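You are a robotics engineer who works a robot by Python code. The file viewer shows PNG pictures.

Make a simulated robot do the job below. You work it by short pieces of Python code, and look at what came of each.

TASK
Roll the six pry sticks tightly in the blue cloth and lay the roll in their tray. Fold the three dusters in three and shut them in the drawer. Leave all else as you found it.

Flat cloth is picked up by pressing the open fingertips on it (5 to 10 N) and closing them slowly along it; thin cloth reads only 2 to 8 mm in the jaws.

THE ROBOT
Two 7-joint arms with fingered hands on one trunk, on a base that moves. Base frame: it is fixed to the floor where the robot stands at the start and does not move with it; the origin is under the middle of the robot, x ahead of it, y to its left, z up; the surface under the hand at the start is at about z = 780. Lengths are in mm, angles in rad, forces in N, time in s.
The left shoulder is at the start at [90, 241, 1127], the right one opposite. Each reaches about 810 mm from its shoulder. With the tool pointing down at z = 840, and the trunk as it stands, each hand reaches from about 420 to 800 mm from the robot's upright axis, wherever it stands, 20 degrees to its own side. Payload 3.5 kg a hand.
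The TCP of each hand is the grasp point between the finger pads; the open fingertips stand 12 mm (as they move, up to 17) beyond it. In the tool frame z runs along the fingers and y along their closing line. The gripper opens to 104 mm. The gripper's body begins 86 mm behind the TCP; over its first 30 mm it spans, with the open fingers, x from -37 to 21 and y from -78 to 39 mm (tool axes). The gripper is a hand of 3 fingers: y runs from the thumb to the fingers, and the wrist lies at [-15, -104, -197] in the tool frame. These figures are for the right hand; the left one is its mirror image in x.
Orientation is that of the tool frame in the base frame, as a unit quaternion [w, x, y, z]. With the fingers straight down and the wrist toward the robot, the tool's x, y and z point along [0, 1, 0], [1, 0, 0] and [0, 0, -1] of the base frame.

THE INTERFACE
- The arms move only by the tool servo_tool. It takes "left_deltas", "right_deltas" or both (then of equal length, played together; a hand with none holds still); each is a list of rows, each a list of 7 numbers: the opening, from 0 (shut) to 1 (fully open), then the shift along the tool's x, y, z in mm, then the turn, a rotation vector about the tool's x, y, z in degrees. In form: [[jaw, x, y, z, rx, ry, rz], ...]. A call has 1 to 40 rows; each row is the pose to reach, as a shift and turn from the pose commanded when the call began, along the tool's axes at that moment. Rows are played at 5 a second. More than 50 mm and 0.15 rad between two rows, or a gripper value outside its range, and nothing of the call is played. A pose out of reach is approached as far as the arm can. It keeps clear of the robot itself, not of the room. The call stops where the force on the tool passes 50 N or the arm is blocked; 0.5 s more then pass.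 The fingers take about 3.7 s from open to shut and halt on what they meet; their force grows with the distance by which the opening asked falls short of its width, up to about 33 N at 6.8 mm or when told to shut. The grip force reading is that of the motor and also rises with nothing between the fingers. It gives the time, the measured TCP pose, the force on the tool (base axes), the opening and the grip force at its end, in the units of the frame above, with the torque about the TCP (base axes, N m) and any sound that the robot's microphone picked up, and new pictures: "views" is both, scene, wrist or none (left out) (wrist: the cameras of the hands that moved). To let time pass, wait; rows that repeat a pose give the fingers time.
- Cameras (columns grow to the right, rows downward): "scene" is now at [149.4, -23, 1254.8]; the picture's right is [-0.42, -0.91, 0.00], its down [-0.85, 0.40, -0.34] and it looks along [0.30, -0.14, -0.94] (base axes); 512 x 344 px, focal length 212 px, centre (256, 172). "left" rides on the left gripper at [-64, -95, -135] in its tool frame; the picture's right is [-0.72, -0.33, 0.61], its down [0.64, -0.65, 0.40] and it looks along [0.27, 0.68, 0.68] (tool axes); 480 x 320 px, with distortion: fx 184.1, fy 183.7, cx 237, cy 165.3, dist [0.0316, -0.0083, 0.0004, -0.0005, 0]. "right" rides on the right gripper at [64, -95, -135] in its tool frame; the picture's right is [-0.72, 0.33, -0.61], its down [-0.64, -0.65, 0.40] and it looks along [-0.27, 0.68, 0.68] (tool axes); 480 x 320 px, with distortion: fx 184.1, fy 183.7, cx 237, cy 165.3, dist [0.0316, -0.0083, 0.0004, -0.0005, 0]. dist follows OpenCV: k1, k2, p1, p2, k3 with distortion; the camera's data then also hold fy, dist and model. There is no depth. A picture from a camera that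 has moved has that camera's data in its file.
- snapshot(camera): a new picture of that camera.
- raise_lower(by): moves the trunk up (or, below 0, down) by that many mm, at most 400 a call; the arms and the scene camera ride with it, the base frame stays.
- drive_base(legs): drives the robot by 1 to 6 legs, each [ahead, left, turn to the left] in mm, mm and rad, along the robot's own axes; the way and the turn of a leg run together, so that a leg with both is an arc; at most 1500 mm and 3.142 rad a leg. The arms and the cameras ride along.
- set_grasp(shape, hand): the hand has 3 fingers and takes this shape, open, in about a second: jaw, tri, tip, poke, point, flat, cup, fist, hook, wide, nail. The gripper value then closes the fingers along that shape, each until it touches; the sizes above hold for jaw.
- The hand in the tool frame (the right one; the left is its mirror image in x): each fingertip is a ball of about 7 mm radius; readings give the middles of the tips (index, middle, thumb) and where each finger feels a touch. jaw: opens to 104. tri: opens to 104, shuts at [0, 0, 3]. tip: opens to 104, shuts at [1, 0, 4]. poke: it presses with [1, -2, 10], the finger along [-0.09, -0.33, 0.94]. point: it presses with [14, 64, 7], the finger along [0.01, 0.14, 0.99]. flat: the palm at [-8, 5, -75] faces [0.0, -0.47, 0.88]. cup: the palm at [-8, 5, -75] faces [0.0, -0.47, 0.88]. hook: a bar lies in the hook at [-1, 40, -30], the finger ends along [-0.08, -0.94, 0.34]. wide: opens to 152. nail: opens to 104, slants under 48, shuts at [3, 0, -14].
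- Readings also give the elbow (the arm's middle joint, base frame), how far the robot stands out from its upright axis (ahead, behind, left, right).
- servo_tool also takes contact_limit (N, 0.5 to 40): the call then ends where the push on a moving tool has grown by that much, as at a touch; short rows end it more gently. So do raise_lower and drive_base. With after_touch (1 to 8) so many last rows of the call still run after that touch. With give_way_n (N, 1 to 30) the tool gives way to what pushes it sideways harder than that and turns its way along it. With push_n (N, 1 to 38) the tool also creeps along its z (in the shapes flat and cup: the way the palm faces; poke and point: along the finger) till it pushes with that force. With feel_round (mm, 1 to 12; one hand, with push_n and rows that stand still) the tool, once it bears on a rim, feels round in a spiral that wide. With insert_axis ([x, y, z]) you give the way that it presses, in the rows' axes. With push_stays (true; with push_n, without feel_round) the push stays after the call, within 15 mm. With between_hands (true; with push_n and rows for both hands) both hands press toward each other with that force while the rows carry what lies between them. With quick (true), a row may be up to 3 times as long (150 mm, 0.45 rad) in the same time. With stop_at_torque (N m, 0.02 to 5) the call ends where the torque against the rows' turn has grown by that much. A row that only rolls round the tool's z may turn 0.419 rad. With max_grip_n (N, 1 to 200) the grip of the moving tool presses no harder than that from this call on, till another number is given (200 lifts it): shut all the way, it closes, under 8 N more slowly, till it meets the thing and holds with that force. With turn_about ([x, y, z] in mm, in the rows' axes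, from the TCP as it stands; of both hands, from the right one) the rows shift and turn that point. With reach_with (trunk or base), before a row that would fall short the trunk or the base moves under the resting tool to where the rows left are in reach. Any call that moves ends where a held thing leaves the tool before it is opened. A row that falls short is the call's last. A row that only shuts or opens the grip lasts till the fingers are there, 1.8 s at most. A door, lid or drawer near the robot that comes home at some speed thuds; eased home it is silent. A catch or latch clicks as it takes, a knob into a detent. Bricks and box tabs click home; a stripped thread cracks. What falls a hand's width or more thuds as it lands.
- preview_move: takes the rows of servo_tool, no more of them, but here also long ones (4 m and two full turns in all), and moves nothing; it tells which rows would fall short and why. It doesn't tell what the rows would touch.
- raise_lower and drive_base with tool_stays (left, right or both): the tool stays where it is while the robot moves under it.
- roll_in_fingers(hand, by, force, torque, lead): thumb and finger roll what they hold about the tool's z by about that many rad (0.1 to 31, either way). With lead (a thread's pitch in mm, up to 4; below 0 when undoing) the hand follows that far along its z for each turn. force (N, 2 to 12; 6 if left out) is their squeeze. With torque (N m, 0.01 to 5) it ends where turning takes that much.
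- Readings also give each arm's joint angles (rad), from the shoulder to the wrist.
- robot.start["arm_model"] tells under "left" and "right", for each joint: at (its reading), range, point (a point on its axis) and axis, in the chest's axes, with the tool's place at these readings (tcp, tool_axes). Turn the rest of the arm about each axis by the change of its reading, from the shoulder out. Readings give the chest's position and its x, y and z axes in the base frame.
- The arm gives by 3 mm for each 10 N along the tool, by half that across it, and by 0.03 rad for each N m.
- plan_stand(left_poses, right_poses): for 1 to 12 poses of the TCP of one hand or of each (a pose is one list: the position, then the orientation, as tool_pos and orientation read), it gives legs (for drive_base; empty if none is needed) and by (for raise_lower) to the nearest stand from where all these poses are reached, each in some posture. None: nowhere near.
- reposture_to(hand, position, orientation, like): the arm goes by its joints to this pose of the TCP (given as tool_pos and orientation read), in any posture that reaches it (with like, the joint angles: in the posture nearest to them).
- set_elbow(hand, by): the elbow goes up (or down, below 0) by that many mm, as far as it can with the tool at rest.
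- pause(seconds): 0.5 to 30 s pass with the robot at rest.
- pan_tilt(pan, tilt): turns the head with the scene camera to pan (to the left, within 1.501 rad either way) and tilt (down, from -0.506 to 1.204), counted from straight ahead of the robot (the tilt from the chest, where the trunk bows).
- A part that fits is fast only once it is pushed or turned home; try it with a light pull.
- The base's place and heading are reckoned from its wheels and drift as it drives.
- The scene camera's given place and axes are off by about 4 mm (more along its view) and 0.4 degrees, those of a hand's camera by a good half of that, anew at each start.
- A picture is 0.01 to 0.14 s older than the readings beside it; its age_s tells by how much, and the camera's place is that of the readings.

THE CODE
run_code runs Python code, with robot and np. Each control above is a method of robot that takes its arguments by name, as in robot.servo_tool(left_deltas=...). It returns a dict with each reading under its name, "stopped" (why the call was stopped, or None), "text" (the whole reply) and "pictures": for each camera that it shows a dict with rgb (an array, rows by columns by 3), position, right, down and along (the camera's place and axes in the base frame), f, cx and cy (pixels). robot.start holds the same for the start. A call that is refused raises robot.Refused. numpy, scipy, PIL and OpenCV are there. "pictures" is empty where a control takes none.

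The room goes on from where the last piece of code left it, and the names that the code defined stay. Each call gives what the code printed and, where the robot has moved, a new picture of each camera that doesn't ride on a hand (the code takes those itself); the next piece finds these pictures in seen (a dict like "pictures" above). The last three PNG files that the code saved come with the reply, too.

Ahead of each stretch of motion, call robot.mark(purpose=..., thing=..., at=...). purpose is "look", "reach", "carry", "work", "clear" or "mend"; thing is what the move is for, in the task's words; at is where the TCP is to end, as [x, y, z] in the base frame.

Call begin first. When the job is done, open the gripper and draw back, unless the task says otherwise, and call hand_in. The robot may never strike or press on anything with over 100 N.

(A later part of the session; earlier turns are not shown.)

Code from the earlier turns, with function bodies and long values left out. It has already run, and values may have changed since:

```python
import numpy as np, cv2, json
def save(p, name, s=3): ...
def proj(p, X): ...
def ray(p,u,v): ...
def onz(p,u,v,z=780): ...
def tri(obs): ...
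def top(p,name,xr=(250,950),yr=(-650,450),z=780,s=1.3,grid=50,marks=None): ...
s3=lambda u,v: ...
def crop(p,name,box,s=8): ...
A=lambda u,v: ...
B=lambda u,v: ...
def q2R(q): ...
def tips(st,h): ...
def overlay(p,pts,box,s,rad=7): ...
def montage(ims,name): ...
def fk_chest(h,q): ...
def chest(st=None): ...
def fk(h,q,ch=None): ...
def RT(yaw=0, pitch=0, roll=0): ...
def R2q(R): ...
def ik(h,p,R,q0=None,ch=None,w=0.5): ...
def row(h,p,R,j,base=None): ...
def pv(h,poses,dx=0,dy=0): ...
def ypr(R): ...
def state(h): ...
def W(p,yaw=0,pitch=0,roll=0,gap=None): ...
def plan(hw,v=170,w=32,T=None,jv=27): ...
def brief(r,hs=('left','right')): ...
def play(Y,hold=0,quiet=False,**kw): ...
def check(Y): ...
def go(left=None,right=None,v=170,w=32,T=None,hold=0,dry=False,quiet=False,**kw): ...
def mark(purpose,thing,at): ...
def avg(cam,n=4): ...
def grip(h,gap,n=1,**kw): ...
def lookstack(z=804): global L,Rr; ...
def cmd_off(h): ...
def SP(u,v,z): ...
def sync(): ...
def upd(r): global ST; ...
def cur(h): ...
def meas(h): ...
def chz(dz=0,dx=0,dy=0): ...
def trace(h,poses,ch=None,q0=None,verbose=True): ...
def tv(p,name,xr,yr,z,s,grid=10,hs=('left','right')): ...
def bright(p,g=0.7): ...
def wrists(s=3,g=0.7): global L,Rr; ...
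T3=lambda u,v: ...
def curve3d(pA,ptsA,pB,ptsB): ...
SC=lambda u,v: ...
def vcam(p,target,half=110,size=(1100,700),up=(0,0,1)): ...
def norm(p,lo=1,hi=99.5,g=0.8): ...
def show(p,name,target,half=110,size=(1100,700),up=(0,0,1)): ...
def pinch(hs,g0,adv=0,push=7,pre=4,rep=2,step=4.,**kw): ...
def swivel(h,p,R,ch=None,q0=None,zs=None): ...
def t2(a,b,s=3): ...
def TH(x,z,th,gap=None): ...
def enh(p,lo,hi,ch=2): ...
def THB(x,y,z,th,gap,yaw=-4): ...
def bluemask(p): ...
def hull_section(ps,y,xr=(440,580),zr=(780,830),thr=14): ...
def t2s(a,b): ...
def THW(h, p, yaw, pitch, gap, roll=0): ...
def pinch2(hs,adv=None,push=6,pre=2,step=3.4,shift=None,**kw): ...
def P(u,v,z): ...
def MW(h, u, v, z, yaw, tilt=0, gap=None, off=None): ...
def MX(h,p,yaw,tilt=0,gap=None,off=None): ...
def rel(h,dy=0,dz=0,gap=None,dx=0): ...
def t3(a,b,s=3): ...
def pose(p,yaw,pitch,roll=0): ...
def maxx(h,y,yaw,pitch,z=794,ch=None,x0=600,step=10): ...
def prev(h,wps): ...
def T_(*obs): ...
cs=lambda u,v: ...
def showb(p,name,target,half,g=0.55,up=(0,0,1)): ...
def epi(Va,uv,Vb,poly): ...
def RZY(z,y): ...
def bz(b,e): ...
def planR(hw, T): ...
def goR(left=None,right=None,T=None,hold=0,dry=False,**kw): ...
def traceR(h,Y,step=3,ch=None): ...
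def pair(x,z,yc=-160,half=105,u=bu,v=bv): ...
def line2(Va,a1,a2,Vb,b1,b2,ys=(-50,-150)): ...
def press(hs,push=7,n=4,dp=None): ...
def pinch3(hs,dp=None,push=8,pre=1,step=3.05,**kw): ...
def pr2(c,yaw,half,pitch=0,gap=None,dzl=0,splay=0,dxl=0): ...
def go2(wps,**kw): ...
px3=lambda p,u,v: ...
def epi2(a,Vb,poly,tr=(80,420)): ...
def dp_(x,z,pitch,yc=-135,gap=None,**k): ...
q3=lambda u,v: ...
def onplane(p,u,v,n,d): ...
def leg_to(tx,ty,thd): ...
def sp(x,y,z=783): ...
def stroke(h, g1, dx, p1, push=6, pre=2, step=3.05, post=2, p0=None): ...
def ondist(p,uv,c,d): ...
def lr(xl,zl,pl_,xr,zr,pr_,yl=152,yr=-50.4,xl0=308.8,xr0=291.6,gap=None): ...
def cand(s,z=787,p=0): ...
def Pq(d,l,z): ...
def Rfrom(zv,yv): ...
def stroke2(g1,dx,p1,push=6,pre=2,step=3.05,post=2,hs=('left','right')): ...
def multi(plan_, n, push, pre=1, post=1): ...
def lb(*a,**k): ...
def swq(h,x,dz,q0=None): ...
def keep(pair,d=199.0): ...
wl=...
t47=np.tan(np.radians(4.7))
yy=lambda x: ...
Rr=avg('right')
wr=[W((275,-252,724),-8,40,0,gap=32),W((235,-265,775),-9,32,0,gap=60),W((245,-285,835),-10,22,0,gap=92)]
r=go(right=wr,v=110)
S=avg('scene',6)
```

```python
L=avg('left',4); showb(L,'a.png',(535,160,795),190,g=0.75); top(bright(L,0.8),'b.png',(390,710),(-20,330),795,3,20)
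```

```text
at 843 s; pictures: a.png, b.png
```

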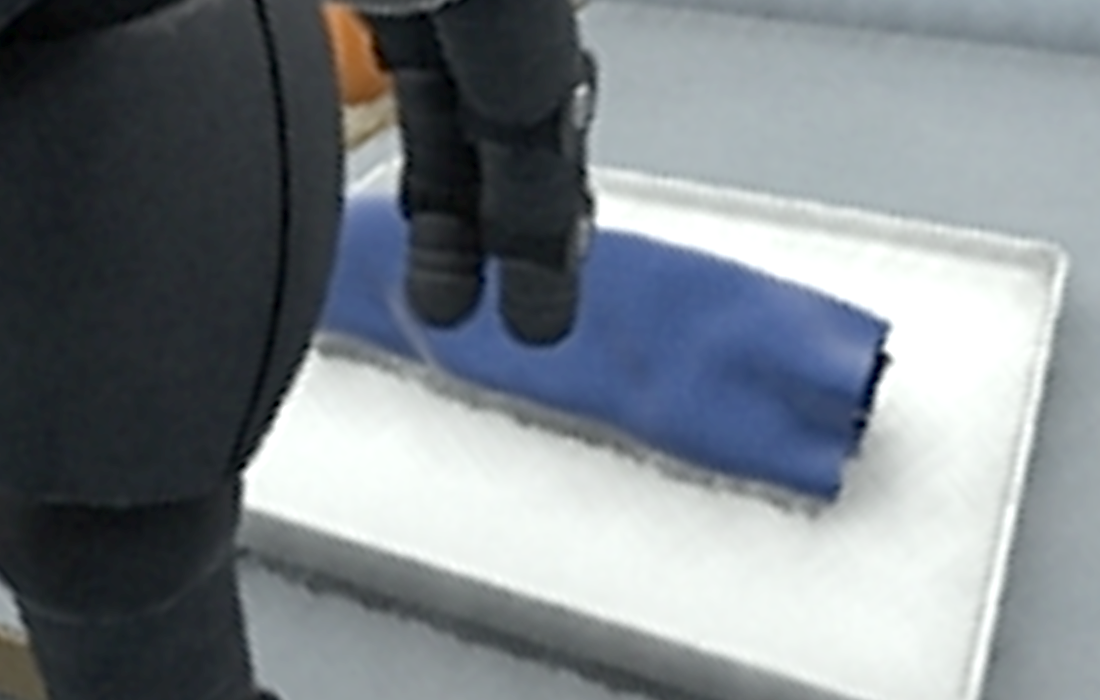

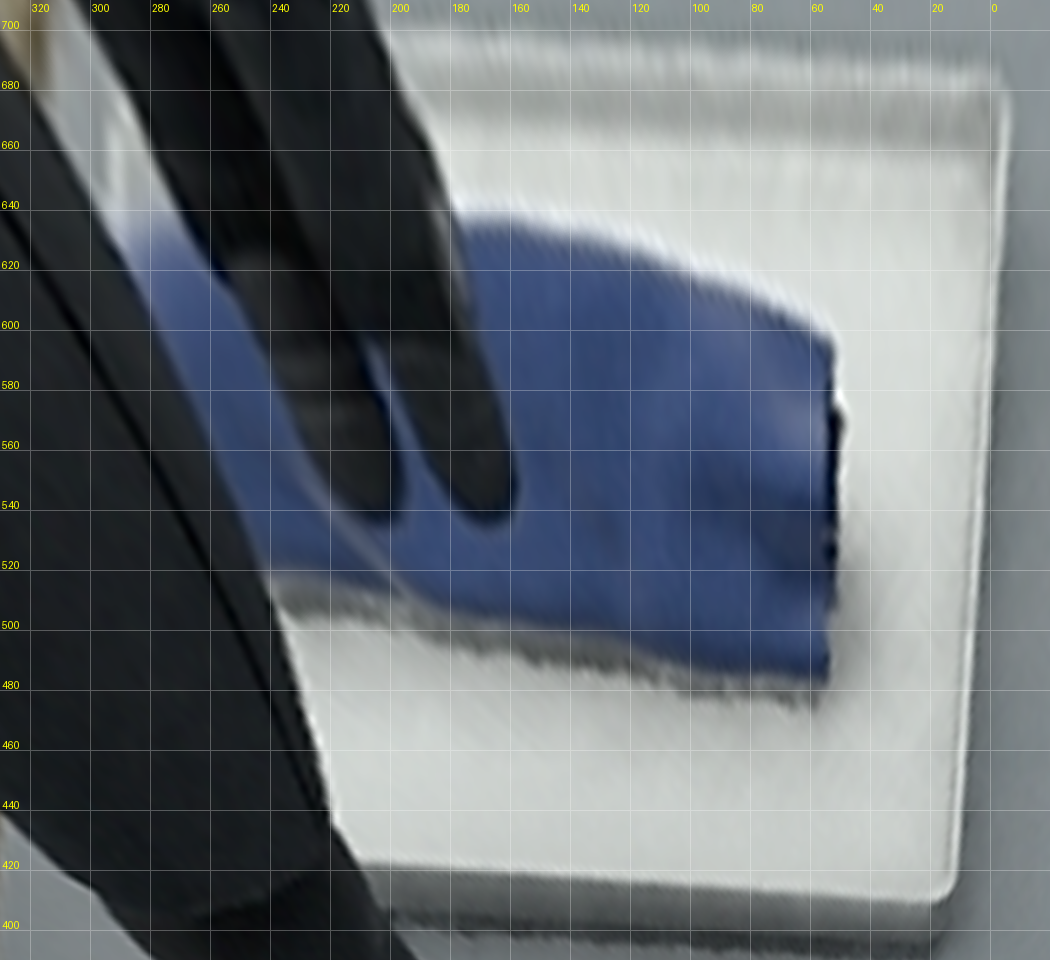

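Request:
hand_in()

```text
Handed in.
```

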